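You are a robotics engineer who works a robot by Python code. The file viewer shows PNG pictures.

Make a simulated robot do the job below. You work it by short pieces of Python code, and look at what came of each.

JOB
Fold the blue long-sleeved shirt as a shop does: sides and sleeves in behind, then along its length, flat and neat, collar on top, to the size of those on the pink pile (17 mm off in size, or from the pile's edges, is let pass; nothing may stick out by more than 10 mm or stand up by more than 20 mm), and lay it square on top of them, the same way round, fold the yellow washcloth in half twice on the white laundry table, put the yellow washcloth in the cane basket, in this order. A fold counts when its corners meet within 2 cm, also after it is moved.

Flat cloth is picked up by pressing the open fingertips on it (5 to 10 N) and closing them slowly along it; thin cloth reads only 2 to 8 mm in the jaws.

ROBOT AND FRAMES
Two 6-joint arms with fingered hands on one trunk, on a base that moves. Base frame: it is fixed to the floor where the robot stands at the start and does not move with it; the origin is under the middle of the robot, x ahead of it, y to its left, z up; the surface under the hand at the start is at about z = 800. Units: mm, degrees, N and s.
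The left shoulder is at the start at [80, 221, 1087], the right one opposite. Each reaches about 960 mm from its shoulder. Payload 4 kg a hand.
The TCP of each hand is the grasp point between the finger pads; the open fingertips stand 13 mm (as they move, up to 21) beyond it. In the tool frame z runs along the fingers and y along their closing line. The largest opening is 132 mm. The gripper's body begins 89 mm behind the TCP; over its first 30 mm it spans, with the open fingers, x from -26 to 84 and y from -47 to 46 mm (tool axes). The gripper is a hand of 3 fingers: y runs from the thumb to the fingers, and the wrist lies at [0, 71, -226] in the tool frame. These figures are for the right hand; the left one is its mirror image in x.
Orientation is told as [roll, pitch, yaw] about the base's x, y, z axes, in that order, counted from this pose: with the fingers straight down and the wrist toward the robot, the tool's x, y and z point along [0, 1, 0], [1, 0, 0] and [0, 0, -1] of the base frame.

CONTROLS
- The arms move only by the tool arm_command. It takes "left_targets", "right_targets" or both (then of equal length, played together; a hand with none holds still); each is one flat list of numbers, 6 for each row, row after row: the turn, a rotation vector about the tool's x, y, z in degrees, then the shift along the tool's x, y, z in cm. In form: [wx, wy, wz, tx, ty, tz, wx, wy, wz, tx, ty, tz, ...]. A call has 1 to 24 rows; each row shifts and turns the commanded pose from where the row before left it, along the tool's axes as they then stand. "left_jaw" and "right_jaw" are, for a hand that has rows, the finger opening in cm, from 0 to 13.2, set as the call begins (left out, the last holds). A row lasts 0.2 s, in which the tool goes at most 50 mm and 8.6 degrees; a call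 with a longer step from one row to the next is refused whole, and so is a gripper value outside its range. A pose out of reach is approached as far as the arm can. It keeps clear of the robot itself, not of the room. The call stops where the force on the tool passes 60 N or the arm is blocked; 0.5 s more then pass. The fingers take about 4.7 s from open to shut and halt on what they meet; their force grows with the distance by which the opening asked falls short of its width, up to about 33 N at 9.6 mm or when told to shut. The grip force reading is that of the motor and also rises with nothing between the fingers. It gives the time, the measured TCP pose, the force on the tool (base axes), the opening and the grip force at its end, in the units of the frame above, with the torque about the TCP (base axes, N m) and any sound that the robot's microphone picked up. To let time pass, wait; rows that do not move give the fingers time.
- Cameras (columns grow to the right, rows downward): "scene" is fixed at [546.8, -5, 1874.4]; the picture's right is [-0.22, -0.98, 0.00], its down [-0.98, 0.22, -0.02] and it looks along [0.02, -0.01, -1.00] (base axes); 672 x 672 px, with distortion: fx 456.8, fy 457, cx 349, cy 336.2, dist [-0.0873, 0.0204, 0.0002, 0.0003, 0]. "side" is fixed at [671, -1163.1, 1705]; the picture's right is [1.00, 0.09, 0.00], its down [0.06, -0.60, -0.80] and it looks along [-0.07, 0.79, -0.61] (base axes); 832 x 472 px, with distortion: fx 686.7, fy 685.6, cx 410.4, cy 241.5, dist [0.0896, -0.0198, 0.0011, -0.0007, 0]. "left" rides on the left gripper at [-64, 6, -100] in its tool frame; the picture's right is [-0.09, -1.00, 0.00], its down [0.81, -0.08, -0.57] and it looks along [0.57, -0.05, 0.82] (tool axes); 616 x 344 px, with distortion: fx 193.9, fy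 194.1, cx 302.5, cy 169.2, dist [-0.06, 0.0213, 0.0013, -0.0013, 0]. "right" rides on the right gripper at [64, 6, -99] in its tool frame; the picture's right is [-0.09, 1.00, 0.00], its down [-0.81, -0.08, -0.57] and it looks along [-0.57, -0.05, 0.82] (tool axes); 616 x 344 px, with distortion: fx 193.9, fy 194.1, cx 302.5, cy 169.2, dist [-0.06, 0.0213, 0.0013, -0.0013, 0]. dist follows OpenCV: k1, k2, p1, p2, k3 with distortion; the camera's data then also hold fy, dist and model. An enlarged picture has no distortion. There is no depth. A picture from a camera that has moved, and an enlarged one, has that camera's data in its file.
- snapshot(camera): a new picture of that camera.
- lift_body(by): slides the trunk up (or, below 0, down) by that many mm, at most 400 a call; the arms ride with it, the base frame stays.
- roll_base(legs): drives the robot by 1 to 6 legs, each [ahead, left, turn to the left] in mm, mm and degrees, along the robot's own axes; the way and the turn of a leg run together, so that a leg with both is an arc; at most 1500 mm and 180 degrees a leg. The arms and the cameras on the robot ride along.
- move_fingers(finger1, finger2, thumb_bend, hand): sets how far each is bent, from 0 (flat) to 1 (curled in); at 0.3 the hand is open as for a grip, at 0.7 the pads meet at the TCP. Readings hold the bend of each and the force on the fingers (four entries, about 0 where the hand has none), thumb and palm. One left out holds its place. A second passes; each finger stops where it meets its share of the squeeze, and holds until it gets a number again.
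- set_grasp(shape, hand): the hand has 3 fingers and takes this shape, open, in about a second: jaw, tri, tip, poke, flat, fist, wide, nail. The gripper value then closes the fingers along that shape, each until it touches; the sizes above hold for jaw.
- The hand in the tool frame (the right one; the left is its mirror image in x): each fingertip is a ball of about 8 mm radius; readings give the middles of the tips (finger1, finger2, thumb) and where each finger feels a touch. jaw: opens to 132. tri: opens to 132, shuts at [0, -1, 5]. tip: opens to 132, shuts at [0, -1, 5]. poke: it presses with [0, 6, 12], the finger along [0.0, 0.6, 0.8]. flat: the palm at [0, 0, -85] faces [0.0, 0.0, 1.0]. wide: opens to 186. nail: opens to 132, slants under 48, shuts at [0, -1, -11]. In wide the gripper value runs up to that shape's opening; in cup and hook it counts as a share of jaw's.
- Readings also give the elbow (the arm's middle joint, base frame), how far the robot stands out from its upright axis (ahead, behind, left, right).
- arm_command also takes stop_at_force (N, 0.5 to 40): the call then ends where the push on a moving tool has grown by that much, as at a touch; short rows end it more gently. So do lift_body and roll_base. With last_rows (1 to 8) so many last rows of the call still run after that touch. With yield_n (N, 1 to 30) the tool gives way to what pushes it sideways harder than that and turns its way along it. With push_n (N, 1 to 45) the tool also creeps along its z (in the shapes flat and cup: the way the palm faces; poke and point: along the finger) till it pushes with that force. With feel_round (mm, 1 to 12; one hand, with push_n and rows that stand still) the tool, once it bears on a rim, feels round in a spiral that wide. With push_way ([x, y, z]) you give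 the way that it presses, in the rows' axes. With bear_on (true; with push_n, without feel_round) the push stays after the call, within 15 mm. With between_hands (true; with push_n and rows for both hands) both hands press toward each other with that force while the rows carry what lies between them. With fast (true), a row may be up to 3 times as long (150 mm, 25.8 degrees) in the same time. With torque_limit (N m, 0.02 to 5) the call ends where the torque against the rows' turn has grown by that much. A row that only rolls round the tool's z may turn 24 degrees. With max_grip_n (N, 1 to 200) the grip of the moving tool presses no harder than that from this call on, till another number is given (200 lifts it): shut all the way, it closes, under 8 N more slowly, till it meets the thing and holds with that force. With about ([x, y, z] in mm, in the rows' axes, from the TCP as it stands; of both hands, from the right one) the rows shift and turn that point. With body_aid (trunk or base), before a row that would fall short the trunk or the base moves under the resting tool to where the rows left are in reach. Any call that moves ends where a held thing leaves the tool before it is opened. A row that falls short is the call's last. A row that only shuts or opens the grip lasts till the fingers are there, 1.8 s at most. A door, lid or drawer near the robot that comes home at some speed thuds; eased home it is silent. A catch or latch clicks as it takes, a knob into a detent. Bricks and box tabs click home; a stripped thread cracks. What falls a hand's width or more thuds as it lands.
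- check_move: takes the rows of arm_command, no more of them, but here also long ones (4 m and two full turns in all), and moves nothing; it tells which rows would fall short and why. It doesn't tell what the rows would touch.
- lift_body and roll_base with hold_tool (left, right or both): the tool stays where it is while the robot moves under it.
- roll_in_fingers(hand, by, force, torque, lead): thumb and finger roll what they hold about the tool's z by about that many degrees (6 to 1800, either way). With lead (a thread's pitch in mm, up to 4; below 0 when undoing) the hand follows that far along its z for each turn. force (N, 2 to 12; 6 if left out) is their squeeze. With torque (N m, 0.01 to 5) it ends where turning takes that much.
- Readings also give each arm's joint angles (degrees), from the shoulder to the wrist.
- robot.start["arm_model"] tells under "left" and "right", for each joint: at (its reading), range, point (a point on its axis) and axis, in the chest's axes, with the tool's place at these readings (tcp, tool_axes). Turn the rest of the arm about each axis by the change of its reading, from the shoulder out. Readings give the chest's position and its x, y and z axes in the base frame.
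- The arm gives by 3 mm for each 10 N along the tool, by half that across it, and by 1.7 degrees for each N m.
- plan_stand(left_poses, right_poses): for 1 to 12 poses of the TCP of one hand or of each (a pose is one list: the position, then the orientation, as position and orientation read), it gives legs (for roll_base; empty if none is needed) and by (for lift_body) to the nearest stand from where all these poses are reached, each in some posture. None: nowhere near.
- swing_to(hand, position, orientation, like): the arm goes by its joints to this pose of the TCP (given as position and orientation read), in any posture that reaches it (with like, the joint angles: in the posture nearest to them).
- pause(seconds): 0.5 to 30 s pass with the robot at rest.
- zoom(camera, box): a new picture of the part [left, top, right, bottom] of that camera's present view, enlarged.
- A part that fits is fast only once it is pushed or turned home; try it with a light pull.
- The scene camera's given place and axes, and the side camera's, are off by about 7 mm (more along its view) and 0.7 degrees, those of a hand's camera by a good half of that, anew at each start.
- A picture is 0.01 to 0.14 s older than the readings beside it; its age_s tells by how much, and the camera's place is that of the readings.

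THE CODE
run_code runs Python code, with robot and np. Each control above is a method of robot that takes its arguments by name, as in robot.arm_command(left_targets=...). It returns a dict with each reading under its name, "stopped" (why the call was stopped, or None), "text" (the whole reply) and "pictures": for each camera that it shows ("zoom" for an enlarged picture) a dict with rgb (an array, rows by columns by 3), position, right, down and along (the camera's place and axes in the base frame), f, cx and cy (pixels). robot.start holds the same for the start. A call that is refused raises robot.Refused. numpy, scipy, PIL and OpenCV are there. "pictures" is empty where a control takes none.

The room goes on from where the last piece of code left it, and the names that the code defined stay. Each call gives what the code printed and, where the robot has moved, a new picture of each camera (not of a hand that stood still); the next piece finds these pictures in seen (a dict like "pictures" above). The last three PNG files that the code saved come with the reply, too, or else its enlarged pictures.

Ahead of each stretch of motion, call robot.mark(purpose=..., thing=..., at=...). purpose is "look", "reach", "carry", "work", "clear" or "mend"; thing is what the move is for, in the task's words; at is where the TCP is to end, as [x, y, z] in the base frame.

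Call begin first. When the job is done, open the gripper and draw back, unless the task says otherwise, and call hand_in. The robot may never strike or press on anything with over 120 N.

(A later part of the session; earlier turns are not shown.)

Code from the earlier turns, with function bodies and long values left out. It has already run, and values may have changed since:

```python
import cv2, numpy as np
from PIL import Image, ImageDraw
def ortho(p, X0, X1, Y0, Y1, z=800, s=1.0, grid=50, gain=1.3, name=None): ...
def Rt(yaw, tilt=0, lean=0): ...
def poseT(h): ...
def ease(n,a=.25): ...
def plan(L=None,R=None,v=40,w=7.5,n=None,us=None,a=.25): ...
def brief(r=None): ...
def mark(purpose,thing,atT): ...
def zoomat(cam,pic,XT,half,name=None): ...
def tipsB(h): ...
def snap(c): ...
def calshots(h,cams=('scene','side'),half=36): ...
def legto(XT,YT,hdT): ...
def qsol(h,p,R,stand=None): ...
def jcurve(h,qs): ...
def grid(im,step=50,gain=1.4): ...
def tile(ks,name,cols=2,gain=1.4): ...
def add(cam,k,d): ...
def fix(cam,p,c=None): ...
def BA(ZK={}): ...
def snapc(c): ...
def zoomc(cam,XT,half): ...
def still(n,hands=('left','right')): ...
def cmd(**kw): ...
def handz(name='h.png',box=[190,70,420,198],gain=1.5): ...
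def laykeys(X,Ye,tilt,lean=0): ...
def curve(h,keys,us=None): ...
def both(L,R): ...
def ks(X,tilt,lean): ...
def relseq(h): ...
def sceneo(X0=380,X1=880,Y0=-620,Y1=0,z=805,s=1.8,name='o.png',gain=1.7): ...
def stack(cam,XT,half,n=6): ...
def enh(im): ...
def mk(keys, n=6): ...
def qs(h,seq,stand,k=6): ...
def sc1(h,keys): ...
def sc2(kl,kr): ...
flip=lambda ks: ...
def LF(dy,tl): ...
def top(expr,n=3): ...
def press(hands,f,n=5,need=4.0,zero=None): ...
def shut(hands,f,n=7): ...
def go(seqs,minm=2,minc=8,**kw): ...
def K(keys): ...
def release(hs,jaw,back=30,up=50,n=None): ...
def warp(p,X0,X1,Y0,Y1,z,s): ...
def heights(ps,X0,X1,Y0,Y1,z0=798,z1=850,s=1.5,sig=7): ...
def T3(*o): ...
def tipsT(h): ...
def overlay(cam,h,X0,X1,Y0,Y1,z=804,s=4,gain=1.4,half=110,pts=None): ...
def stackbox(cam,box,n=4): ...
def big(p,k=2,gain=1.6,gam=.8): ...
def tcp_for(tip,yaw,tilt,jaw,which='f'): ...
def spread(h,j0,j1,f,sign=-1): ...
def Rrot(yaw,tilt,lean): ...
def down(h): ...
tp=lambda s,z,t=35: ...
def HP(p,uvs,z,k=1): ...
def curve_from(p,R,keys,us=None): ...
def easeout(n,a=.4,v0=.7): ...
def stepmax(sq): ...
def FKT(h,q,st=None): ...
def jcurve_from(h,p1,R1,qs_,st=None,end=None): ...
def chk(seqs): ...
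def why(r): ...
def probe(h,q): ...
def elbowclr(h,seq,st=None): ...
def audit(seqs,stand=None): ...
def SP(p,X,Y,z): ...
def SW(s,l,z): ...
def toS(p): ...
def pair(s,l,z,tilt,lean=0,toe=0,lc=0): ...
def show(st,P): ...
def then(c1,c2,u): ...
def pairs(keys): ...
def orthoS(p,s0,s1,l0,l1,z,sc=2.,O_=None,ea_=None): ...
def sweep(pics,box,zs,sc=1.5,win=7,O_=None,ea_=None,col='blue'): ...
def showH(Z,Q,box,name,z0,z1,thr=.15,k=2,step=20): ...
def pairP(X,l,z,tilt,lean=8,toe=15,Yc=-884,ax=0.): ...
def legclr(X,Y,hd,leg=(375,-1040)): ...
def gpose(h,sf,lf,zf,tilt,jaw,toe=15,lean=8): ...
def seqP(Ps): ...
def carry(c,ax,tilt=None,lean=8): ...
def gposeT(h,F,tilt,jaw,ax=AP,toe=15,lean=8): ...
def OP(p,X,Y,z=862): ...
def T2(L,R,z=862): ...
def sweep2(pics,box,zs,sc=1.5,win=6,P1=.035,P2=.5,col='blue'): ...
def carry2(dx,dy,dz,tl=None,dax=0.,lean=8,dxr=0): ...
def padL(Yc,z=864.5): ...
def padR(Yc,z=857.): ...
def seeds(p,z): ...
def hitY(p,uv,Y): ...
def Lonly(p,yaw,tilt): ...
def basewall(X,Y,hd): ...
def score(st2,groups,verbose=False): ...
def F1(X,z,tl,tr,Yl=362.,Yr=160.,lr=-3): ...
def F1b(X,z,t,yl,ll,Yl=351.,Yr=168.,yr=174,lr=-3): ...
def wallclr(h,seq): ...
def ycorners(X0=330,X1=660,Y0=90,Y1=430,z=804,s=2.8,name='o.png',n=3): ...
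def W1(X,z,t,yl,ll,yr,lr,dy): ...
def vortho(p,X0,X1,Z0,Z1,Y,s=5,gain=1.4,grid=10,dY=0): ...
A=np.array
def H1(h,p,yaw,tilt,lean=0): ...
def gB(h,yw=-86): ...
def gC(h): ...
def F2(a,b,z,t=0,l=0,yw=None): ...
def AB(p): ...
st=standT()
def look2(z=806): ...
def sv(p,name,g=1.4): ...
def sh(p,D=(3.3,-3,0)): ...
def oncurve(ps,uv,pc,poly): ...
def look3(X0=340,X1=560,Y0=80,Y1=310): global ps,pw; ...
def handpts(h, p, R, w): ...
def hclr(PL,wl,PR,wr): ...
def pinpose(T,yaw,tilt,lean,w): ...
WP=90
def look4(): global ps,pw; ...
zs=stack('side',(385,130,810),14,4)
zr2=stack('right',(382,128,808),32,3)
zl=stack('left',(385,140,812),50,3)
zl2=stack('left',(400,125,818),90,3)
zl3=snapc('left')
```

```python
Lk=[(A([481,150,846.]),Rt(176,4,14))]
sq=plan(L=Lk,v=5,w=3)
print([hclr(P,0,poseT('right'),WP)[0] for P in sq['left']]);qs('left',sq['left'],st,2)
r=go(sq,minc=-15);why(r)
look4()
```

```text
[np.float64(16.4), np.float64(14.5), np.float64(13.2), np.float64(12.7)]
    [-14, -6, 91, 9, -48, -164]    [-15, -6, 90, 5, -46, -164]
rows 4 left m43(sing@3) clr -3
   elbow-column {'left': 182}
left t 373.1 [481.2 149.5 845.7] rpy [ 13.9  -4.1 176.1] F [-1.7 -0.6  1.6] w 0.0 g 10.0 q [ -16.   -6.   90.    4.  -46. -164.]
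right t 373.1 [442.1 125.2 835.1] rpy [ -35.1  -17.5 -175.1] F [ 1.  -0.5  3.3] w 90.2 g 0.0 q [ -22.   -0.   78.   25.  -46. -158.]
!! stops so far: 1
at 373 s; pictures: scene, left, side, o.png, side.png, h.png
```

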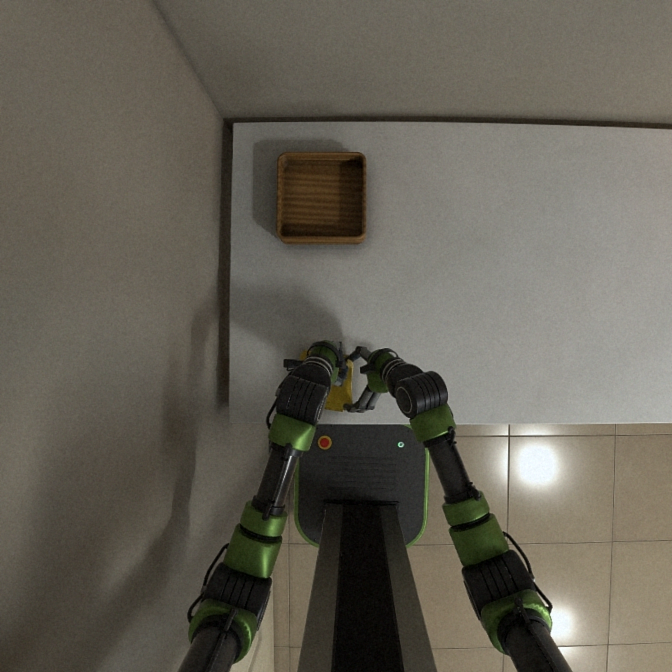

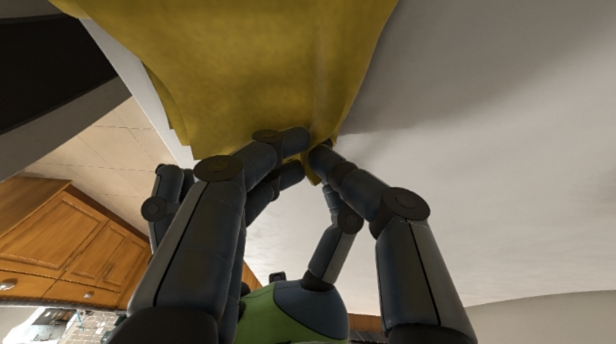

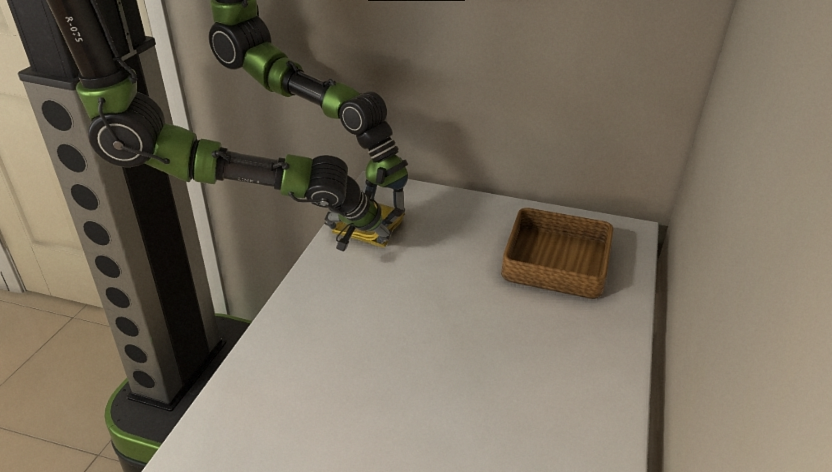

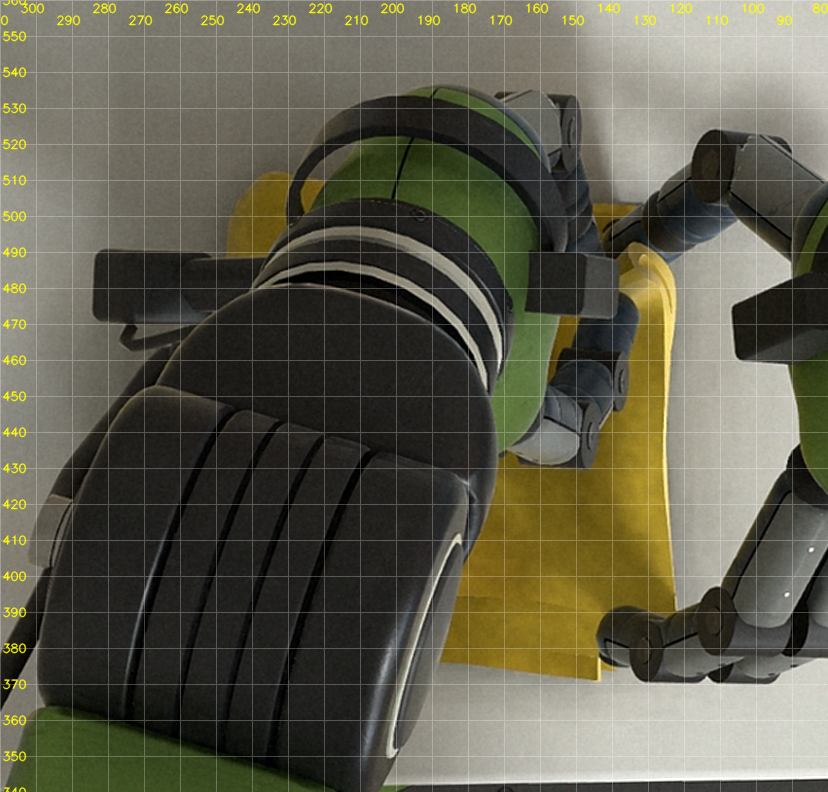

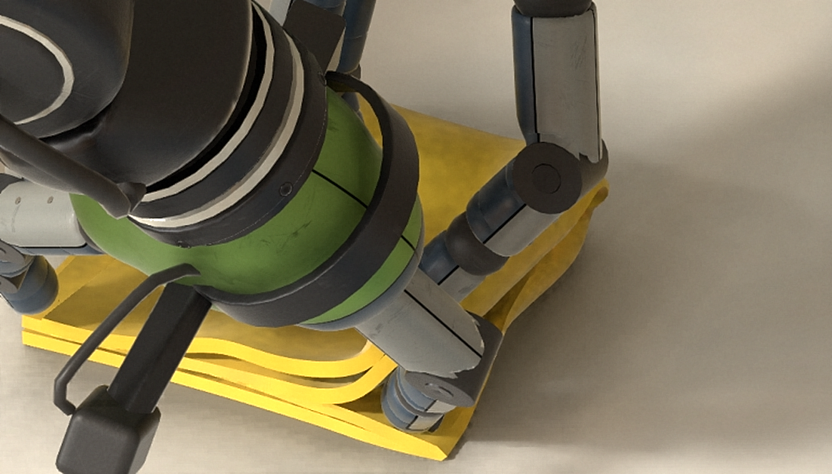

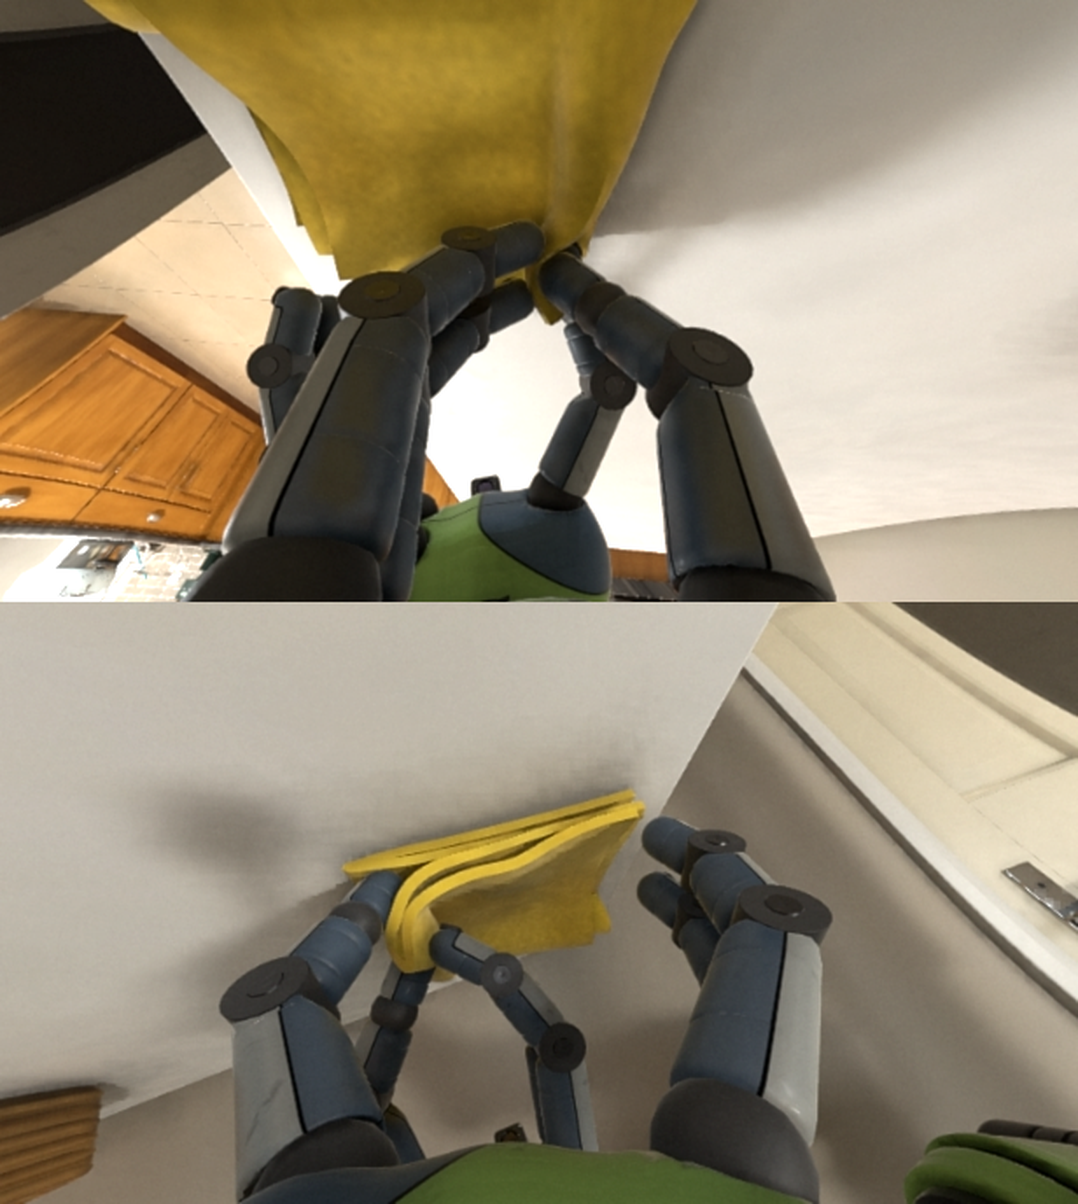

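```python
sq=plan(L=[(A([480,159,845.]),Rt(175,4,14))],n=3)
r=go(sq,minc=-15);why(r)
zl2=stack('left',(395,135,818),80,3);zr2=stack('right',(382,132,810),32,3)
Image.fromarray(np.clip(np.vstack([zl2['rgb']*1.5,zr2['rgb']*1.3]),0,255).astype(np.uint8)).save('h.png')
pw=ycorners(340,560,80,310,z=812,s=3.6,name='o.png')
```

```text
rows 3 left m43(sing@1) clr -1
   elbow-column {'left': 180}
left t 374.2 [479.8 159.6 845.4] rpy [ 14.   -4.3 175.2] F [-1.4 -0.9  1.8] w 0.0 g 10.1 q [ -14.   -6.   90.    6.  -47. -167.]
right t 374.2 [442.1 125.2 835.1] rpy [ -35.1  -17.5 -175.1] F [ 1.5 -0.2  3.5] w 89.6 g 0.1 q [ -22.   -0.   78.   25.  -46. -158.]
!! stops so far: 1
at 374 s; pictures: scene, left, side, h.png, o.png
```

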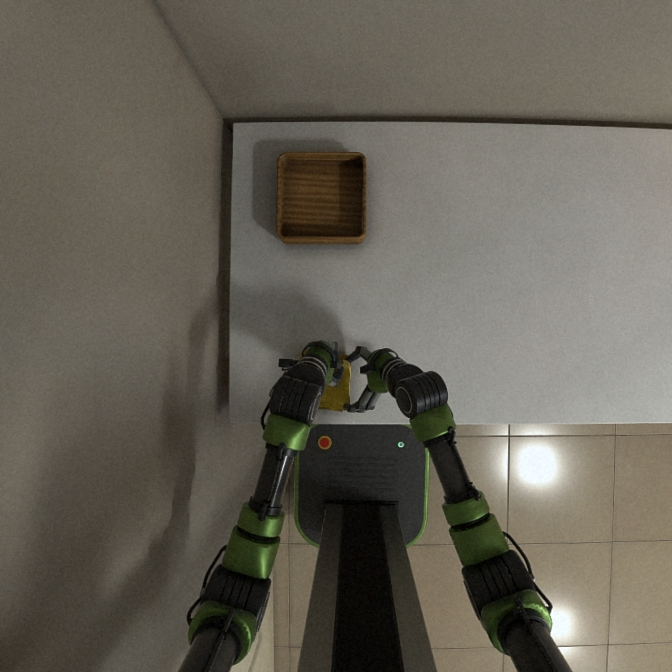

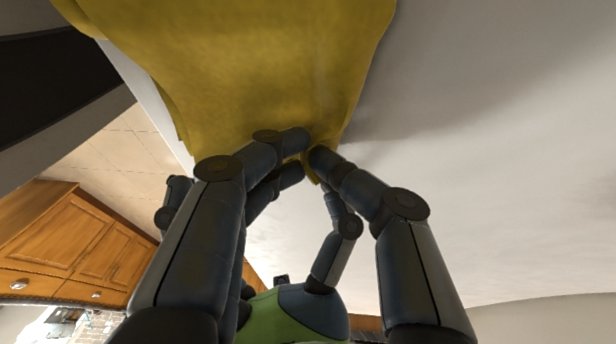

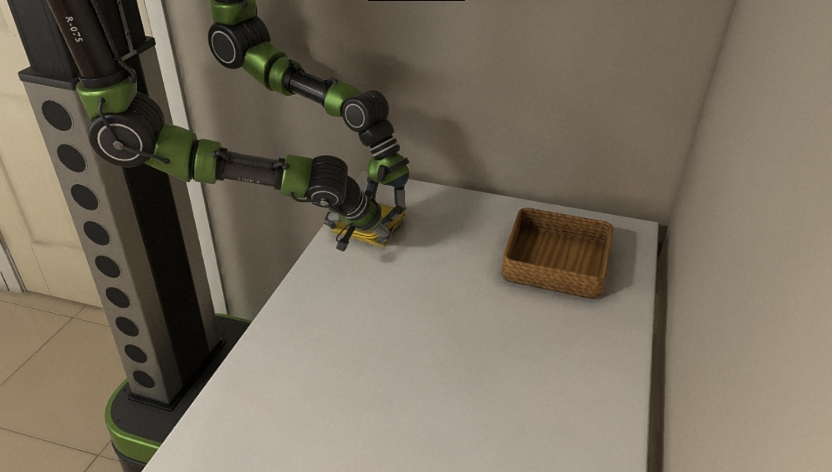

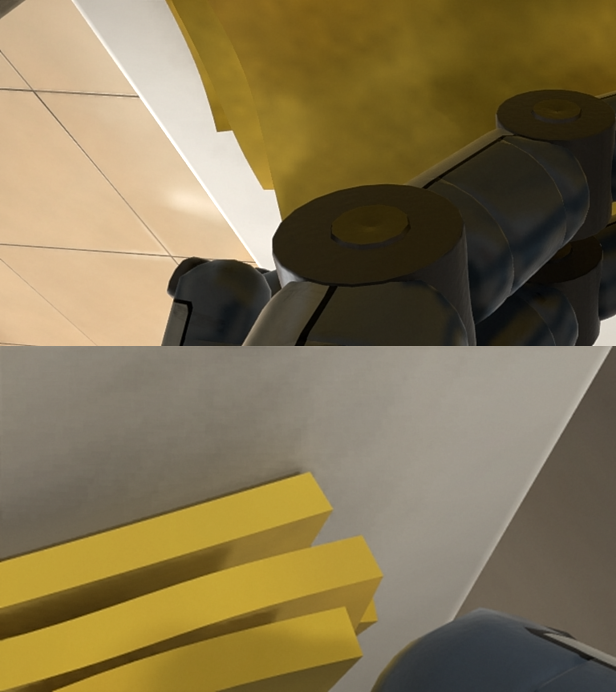

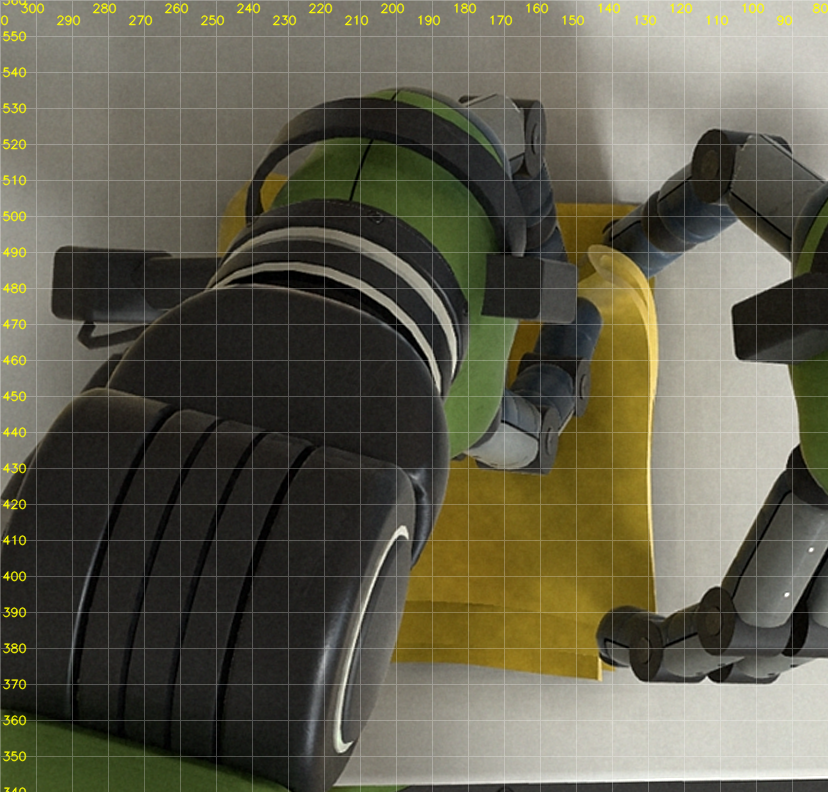

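```python
p,R=poseT('left')
s0=[(p+[0,0,d],R) for d in(0,0,0.5,1.5)]
c=curve_from(p+[0,0,1.5],R,[(A([478,166,868.]),Rt(180,4,12)),(A([462,205,888.]),Rt(215,4,6))])
sq={'left':s0+c(ease(9,.25))}
print(stepmax(sq) if True else '');print([hclr(P,30,poseT('right'),WP)[0] for P in sq['left']]);qs('left',sq['left'],st,2)
mark('clear','yellow washcloth',[462,205,888])
r=go(sq,lj=40,minc=-15);why(r)
look4()
```

```text
left max step 15.5 6.0
None
[np.float64(17.3), np.float64(17.3), np.float64(17.4), np.float64(17.8), np.float64(22.2), np.float64(35.5), np.float64(43.6), np.float64(45.7), np.float64(47.9), np.float64(50.2), np.float64(52.3), np.float64(53.6), np.float64(54.1)]
    [-14, -6, 90, 6, -46, -167]    [-14, -6, 90, 6, -47, -167]    [-15, -6, 92, 5, -48, -165]    [-16, -8, 97, -6, -53, -151]    [-18, -9, 100, -17, -58, -136]    [-19, -10, 101, -25, -65, -122]    [-20, -10, 102, -28, -68, -117]
rows 13 left m44(sing@0) clr 5
   elbow-column {'left': 168}
left t 377.9 [462.1 205.1 887.7] rpy [   6.3   -3.7 -145.4] F [-0.1 -0.3  0.8] w 39.4 g 0.1 q [ -20.  -10.  102.  -28.  -68. -117.]
right t 377.9 [442.1 125.  835.2] rpy [ -35.1  -17.4 -175.2] F [ 1.3 -0.5  4.1] w 90.9 g 0.0 q [ -22.   -0.   78.   24.  -46. -158.]
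!! stops so far: 1
at 378 s; pictures: scene, left, side, o.png, side.png, h.png
```

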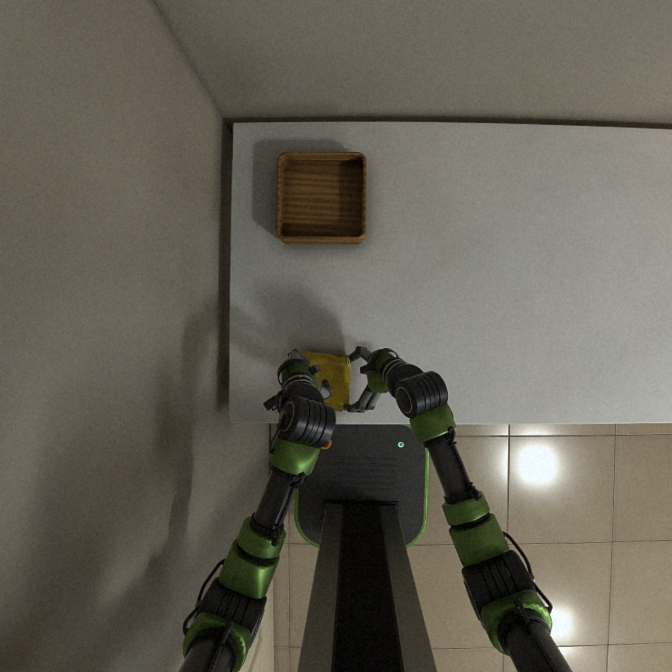

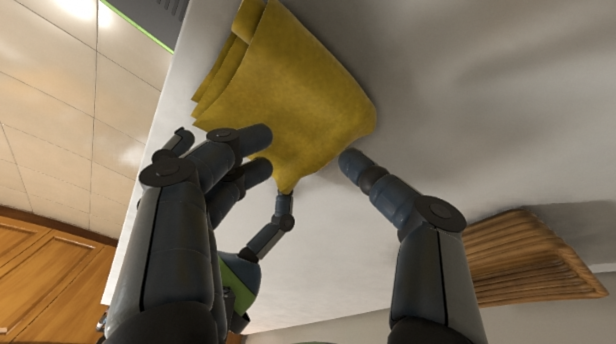

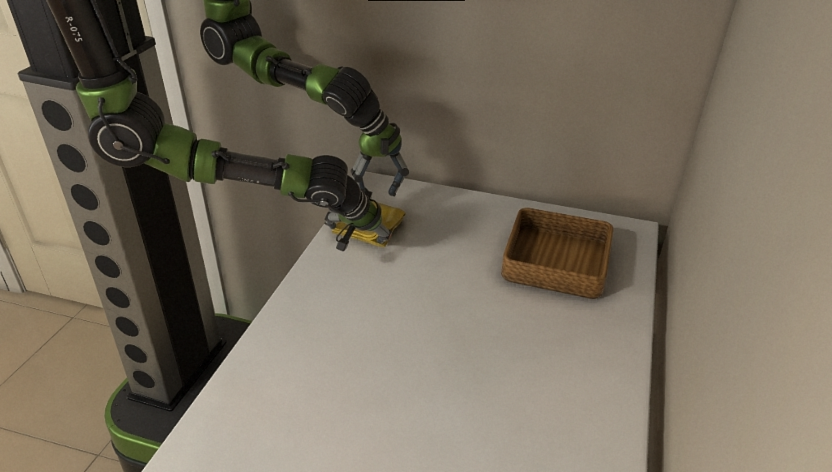

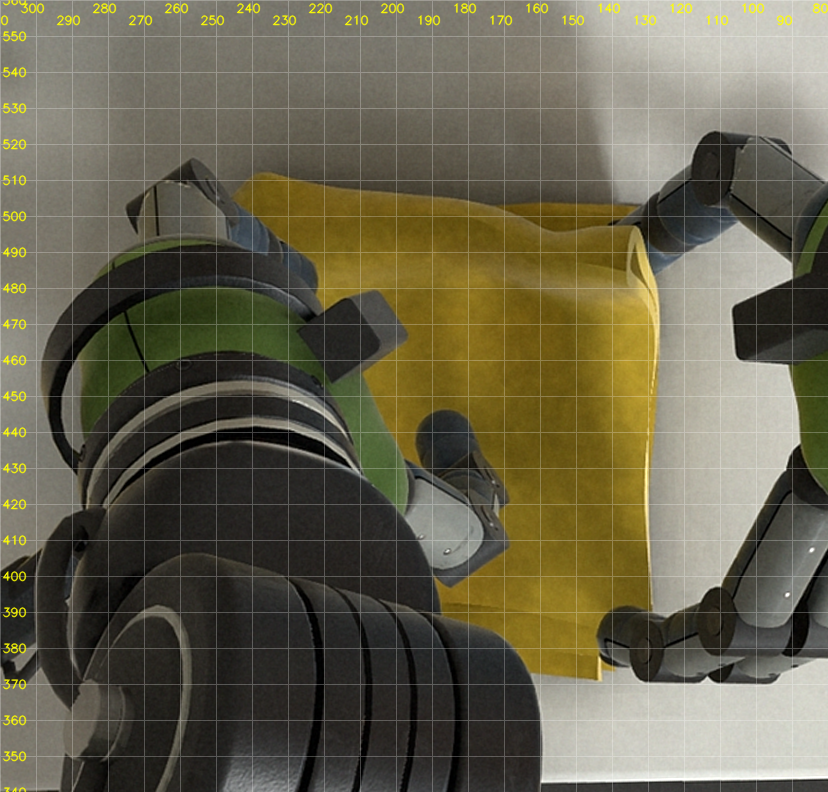

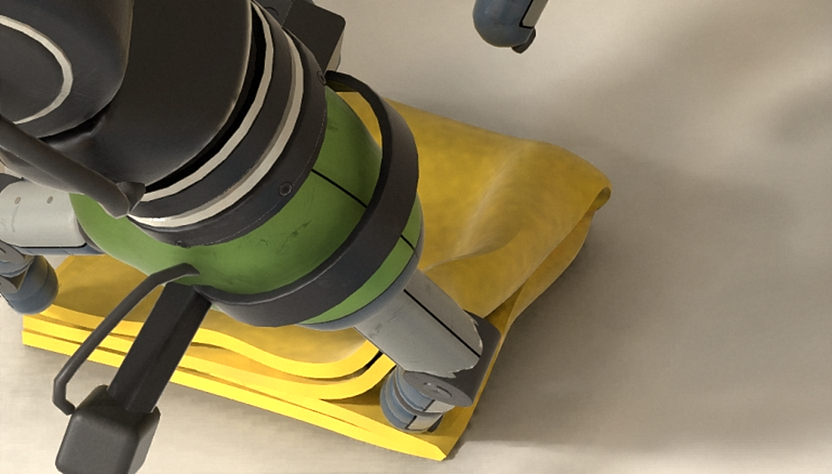

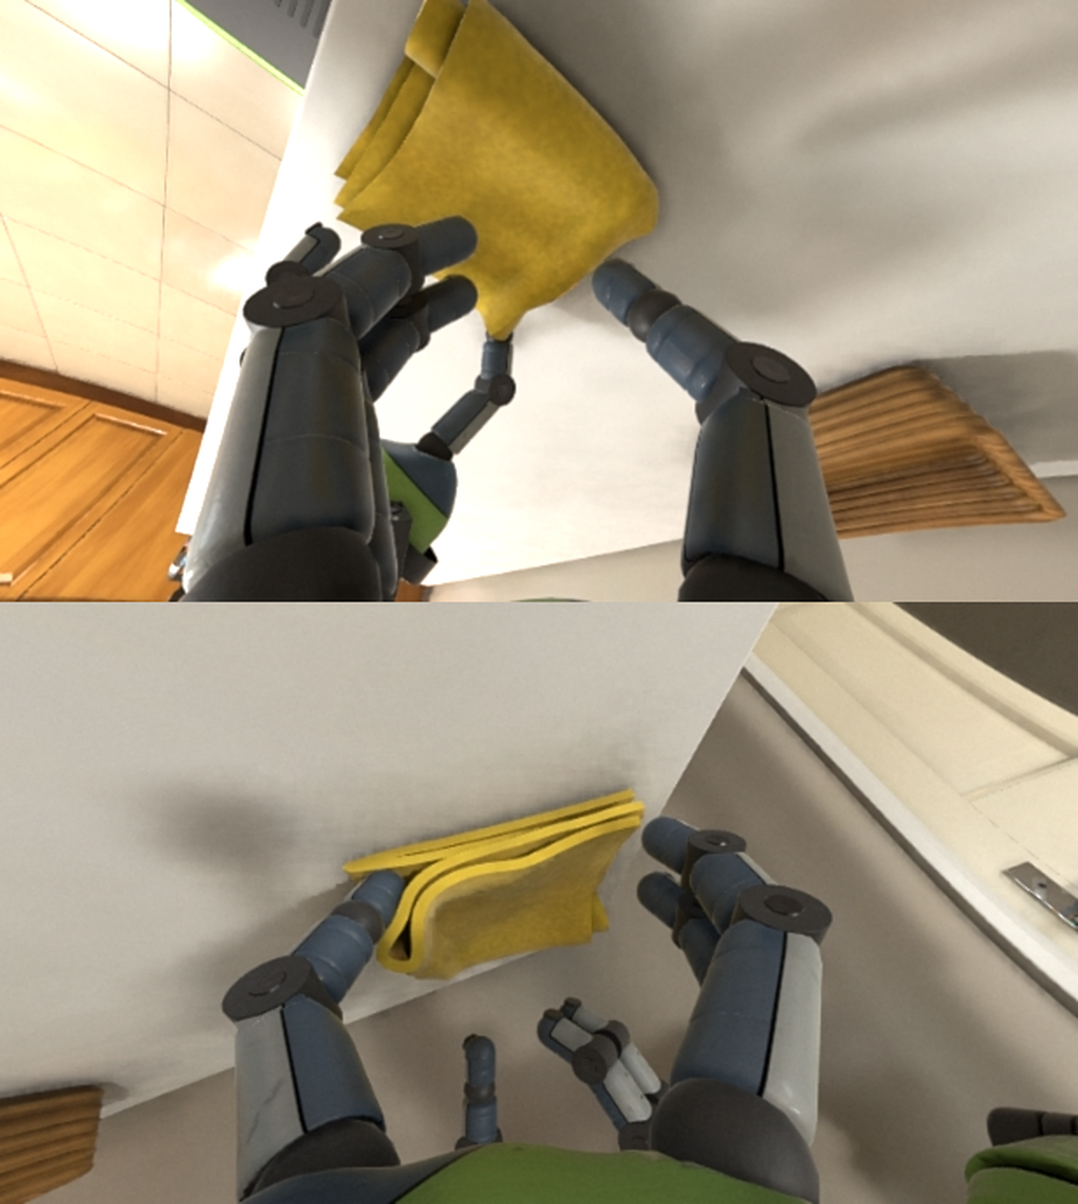

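```python
zl2=stack('left',(382,135,818),32,3);zr2=stack('right',(382,132,814),36,3)
Image.fromarray(np.clip(np.vstack([zl2['rgb']*1.5,zr2['rgb']*1.3]),0,255).astype(np.uint8)).save('h.png')
zl3=snapc('left');ortho(zl3,350,530,100,290,z=820,s=4,grid=10,gain=1.5,name='o.png');
```

```text
at 378 s; pictures: h.png, o.png
```

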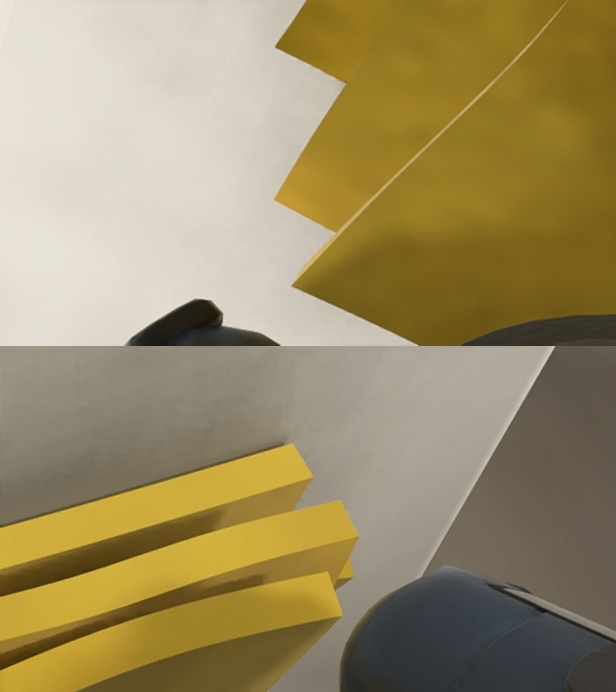

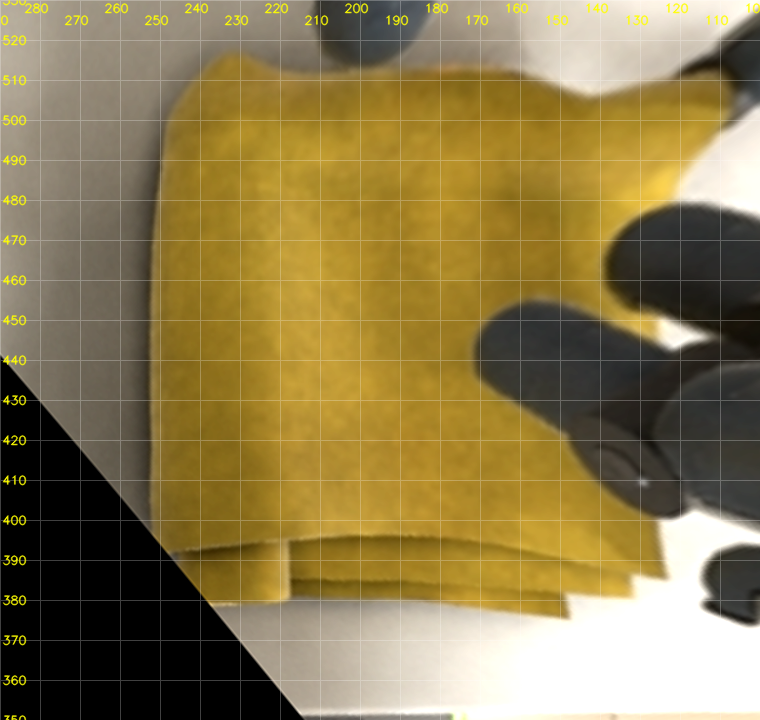

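```python
print('2nd',T3((zl2,(276,47)),(zr2,(353,231))))
print('inner',T3((zl2,(275,199)),(zr2,(358,190))))
print('outer',T3((zl2,(292,286)),(zr2,(342,269))))
z1=stack('left',(388,225,825),55,3);z2=stack('right',(385,225,825),32,3);z3=stack('side',(400,235,825),20,3)
sv(z1,'z1.png',1.6);sv(z2,'z2.png',1.6);sv(z3,'z3.png',1.6)
```

```text
2nd (array([373.9, 143.6, 815.1]), np.float64(0.2))
inner (array([380. , 130. , 818.4]), np.float64(0.2))
outer (array([386.5, 128.2, 826.2]), np.float64(0.2))
at 378 s; pictures: z1.png, z2.png, z3.png
```

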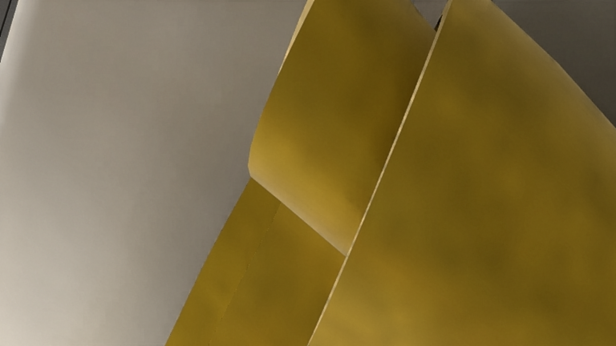

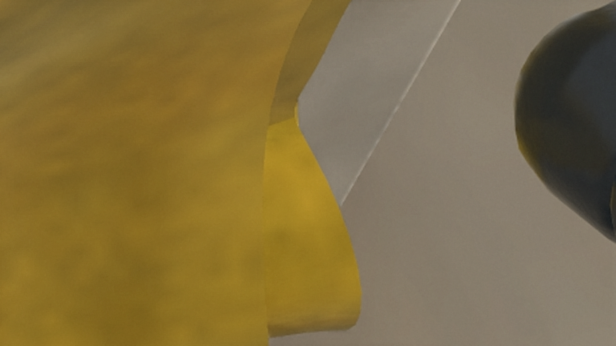

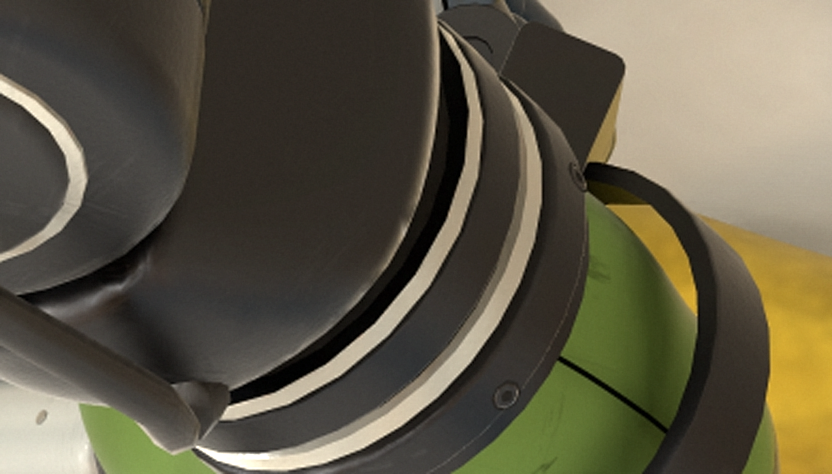

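```python
Lk=[(A([430,228,886.]),Rt(245,2,8)),(A([408,243,872.]),Rt(268,0,10))]
sq=plan(L=Lk,v=30,w=7.8)
print([hclr(P,40,poseT('right'),WP)[0] for P in sq['left']]);qs('left',sq['left'],st,2)
mark('mend','yellow washcloth',[408,243,845])
r=go(sq,minc=-15);why(r);print(tipsT('left').round(1))
a=snapc('left');Image.fromarray(np.clip(a['rgb']*1.3,0,255).astype(np.uint8)).resize((1232,688),Image.LANCZOS).save('h.png')
z1=stack('left',(385,228,822),65,3);Image.fromarray(np.clip(z1['rgb']*1.4,0,255).astype(np.uint8)).resize((1232,692),Image.LANCZOS).save('z1.png')
pw=ycorners(340,560,80,310,z=812,s=3.6,name='o.png')
```

```text
[np.float64(53.0), np.float64(53.4), np.float64(54.3), np.float64(54.8), np.float64(55.9), np.float64(57.3), np.float64(58.3), np.float64(56.9), np.float64(55.6), np.float64(55.3)]
    [-20, -10, 102, -29, -68, -116]    [-22, -12, 103, -34, -74, -104]    [-23, -13, 104, -38, -82, -90]    [-25, -13, 103, -40, -90, -76]    [-26, -13, 101, -40, -96, -65]
rows 10 left m18(wrist@9) clr 55
   elbow-column {'left': 163}
left t 380.3 [407.6 243.1 871.9] rpy [  9.7   0.  -92. ] F [ 1.6 -0.3  1.6] w 39.4 g 0.1 q [-26. -13. 101. -40. -97. -64.]
right t 380.3 [442.3 125.  835.3] rpy [ -35.1  -17.4 -175.2] F [ 1.9 -0.4  3.3] w 90.9 g 0.1 q [ -22.   -0.   78.   24.  -46. -158.]
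!! stops so far: 1
[[395.4 215.4 865. ]
 [418.8 214.8 868.3]
 [409.3 272.6 868.4]]
at 380 s; pictures: scene, left, side, h.png, z1.png, o.png
```

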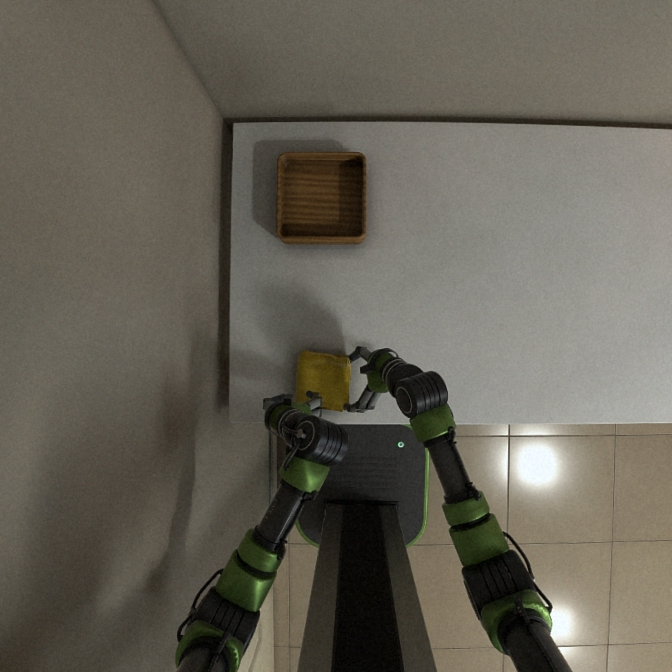

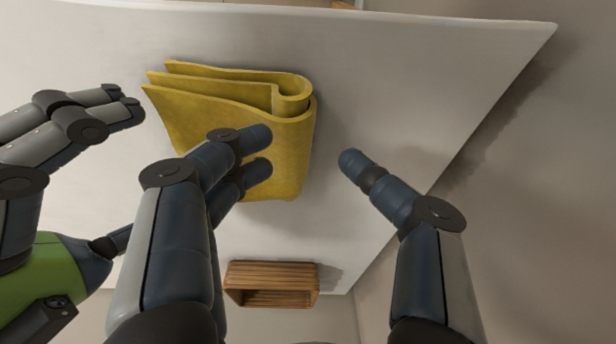

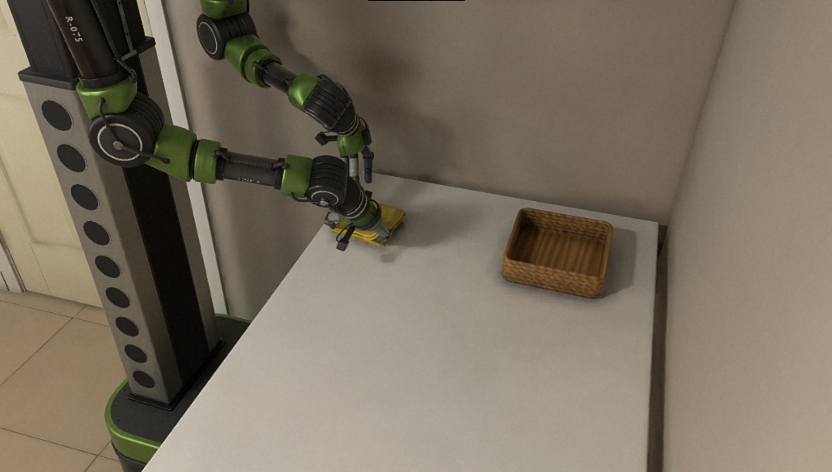

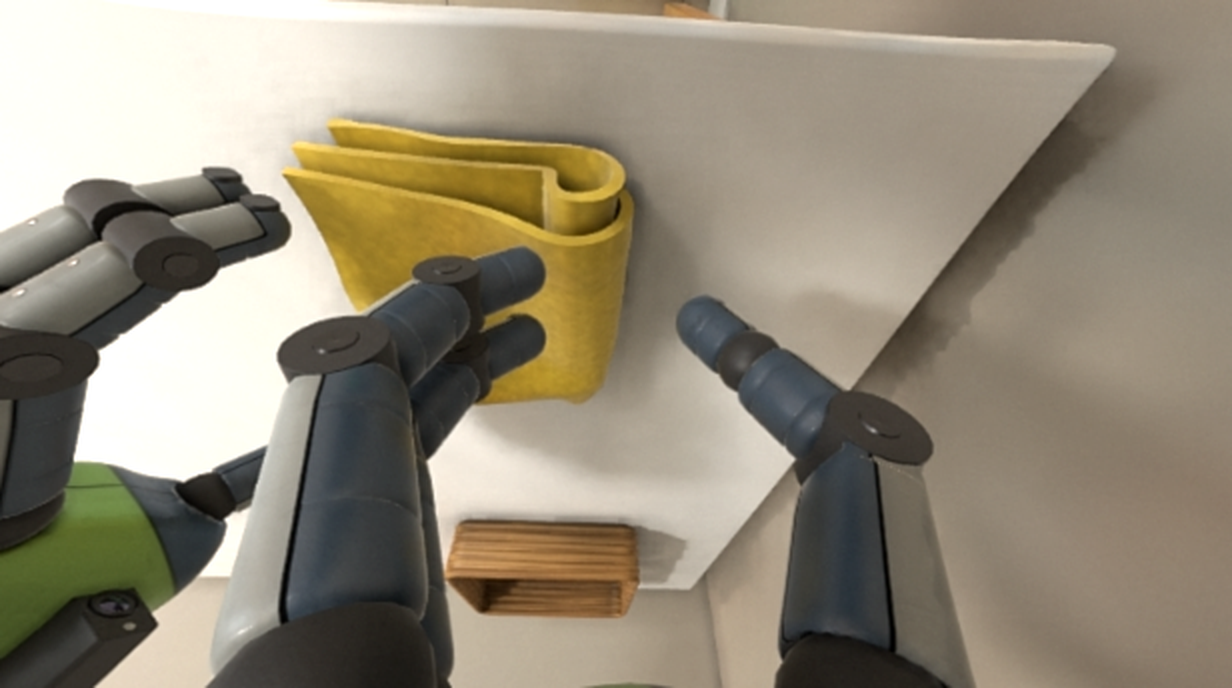

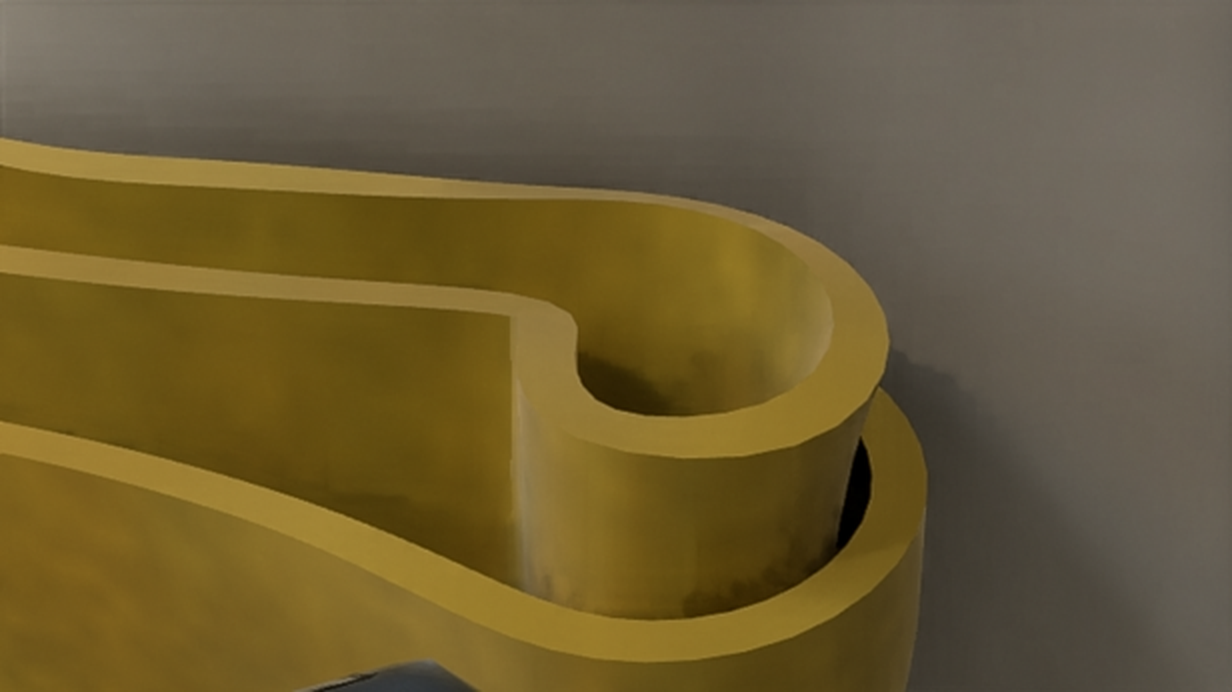

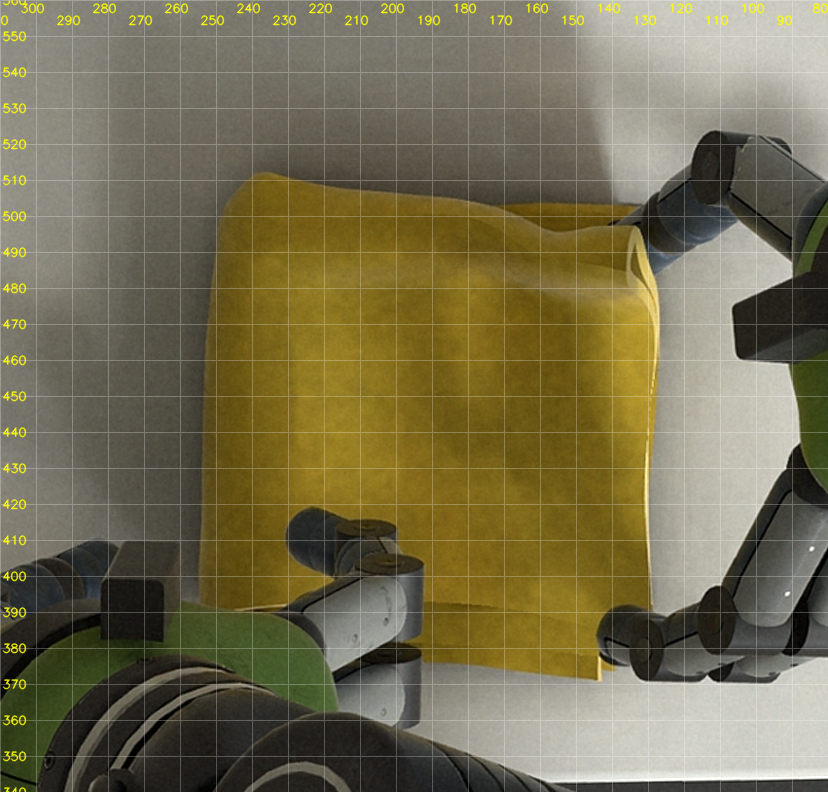

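```python
Lk=[(A([414,250,856.]),Rt(269,0,5)),(A([415,252,843.]),Rt(269,0,3)),(A([415,261,839.5]),Rt(269,0,3)),(A([415,271,837.5]),Rt(269,0,3))]
sq=plan(L=Lk,v=7,w=4)
r=go(sq,minc=-15);why(r);print(tipsT('left').round(1))
def look5():
    global pw,a
    a=snapc('left');b=snapc('right');Image.fromarray(np.clip(np.vstack([a['rgb'],b['rgb']])*1.3,0,255).astype(np.uint8)).resize((1078,1204),Image.LANCZOS).save('h.png')
    pw=ycorners(340,560,80,310,z=812,s=3.6,name='o.png')
look5()
```

```text
rows 12 left m18(wrist@4) clr 86
   elbow-column {'left': 165}
left t 383.3 [415.2 270.8 837.8] rpy [  3.    0.  -91.1] F [ 1.5 -0.3  1. ] w 39.4 g 0.0 q [-19.  -9.  92. -39. -94. -70.]
right t 383.3 [442.1 125.1 835.2] rpy [ -35.1  -17.4 -175.2] F [1.1 0.6 3.2] w 89.6 g 0.0 q [ -22.   -0.   78.   24.  -46. -158.]
!! stops so far: 1
[[402.8 242.9 832.3]
 [426.4 242.7 832.8]
 [416.1 300.4 834.2]]
at 383 s; pictures: scene, left, side, h.png, o.png
```

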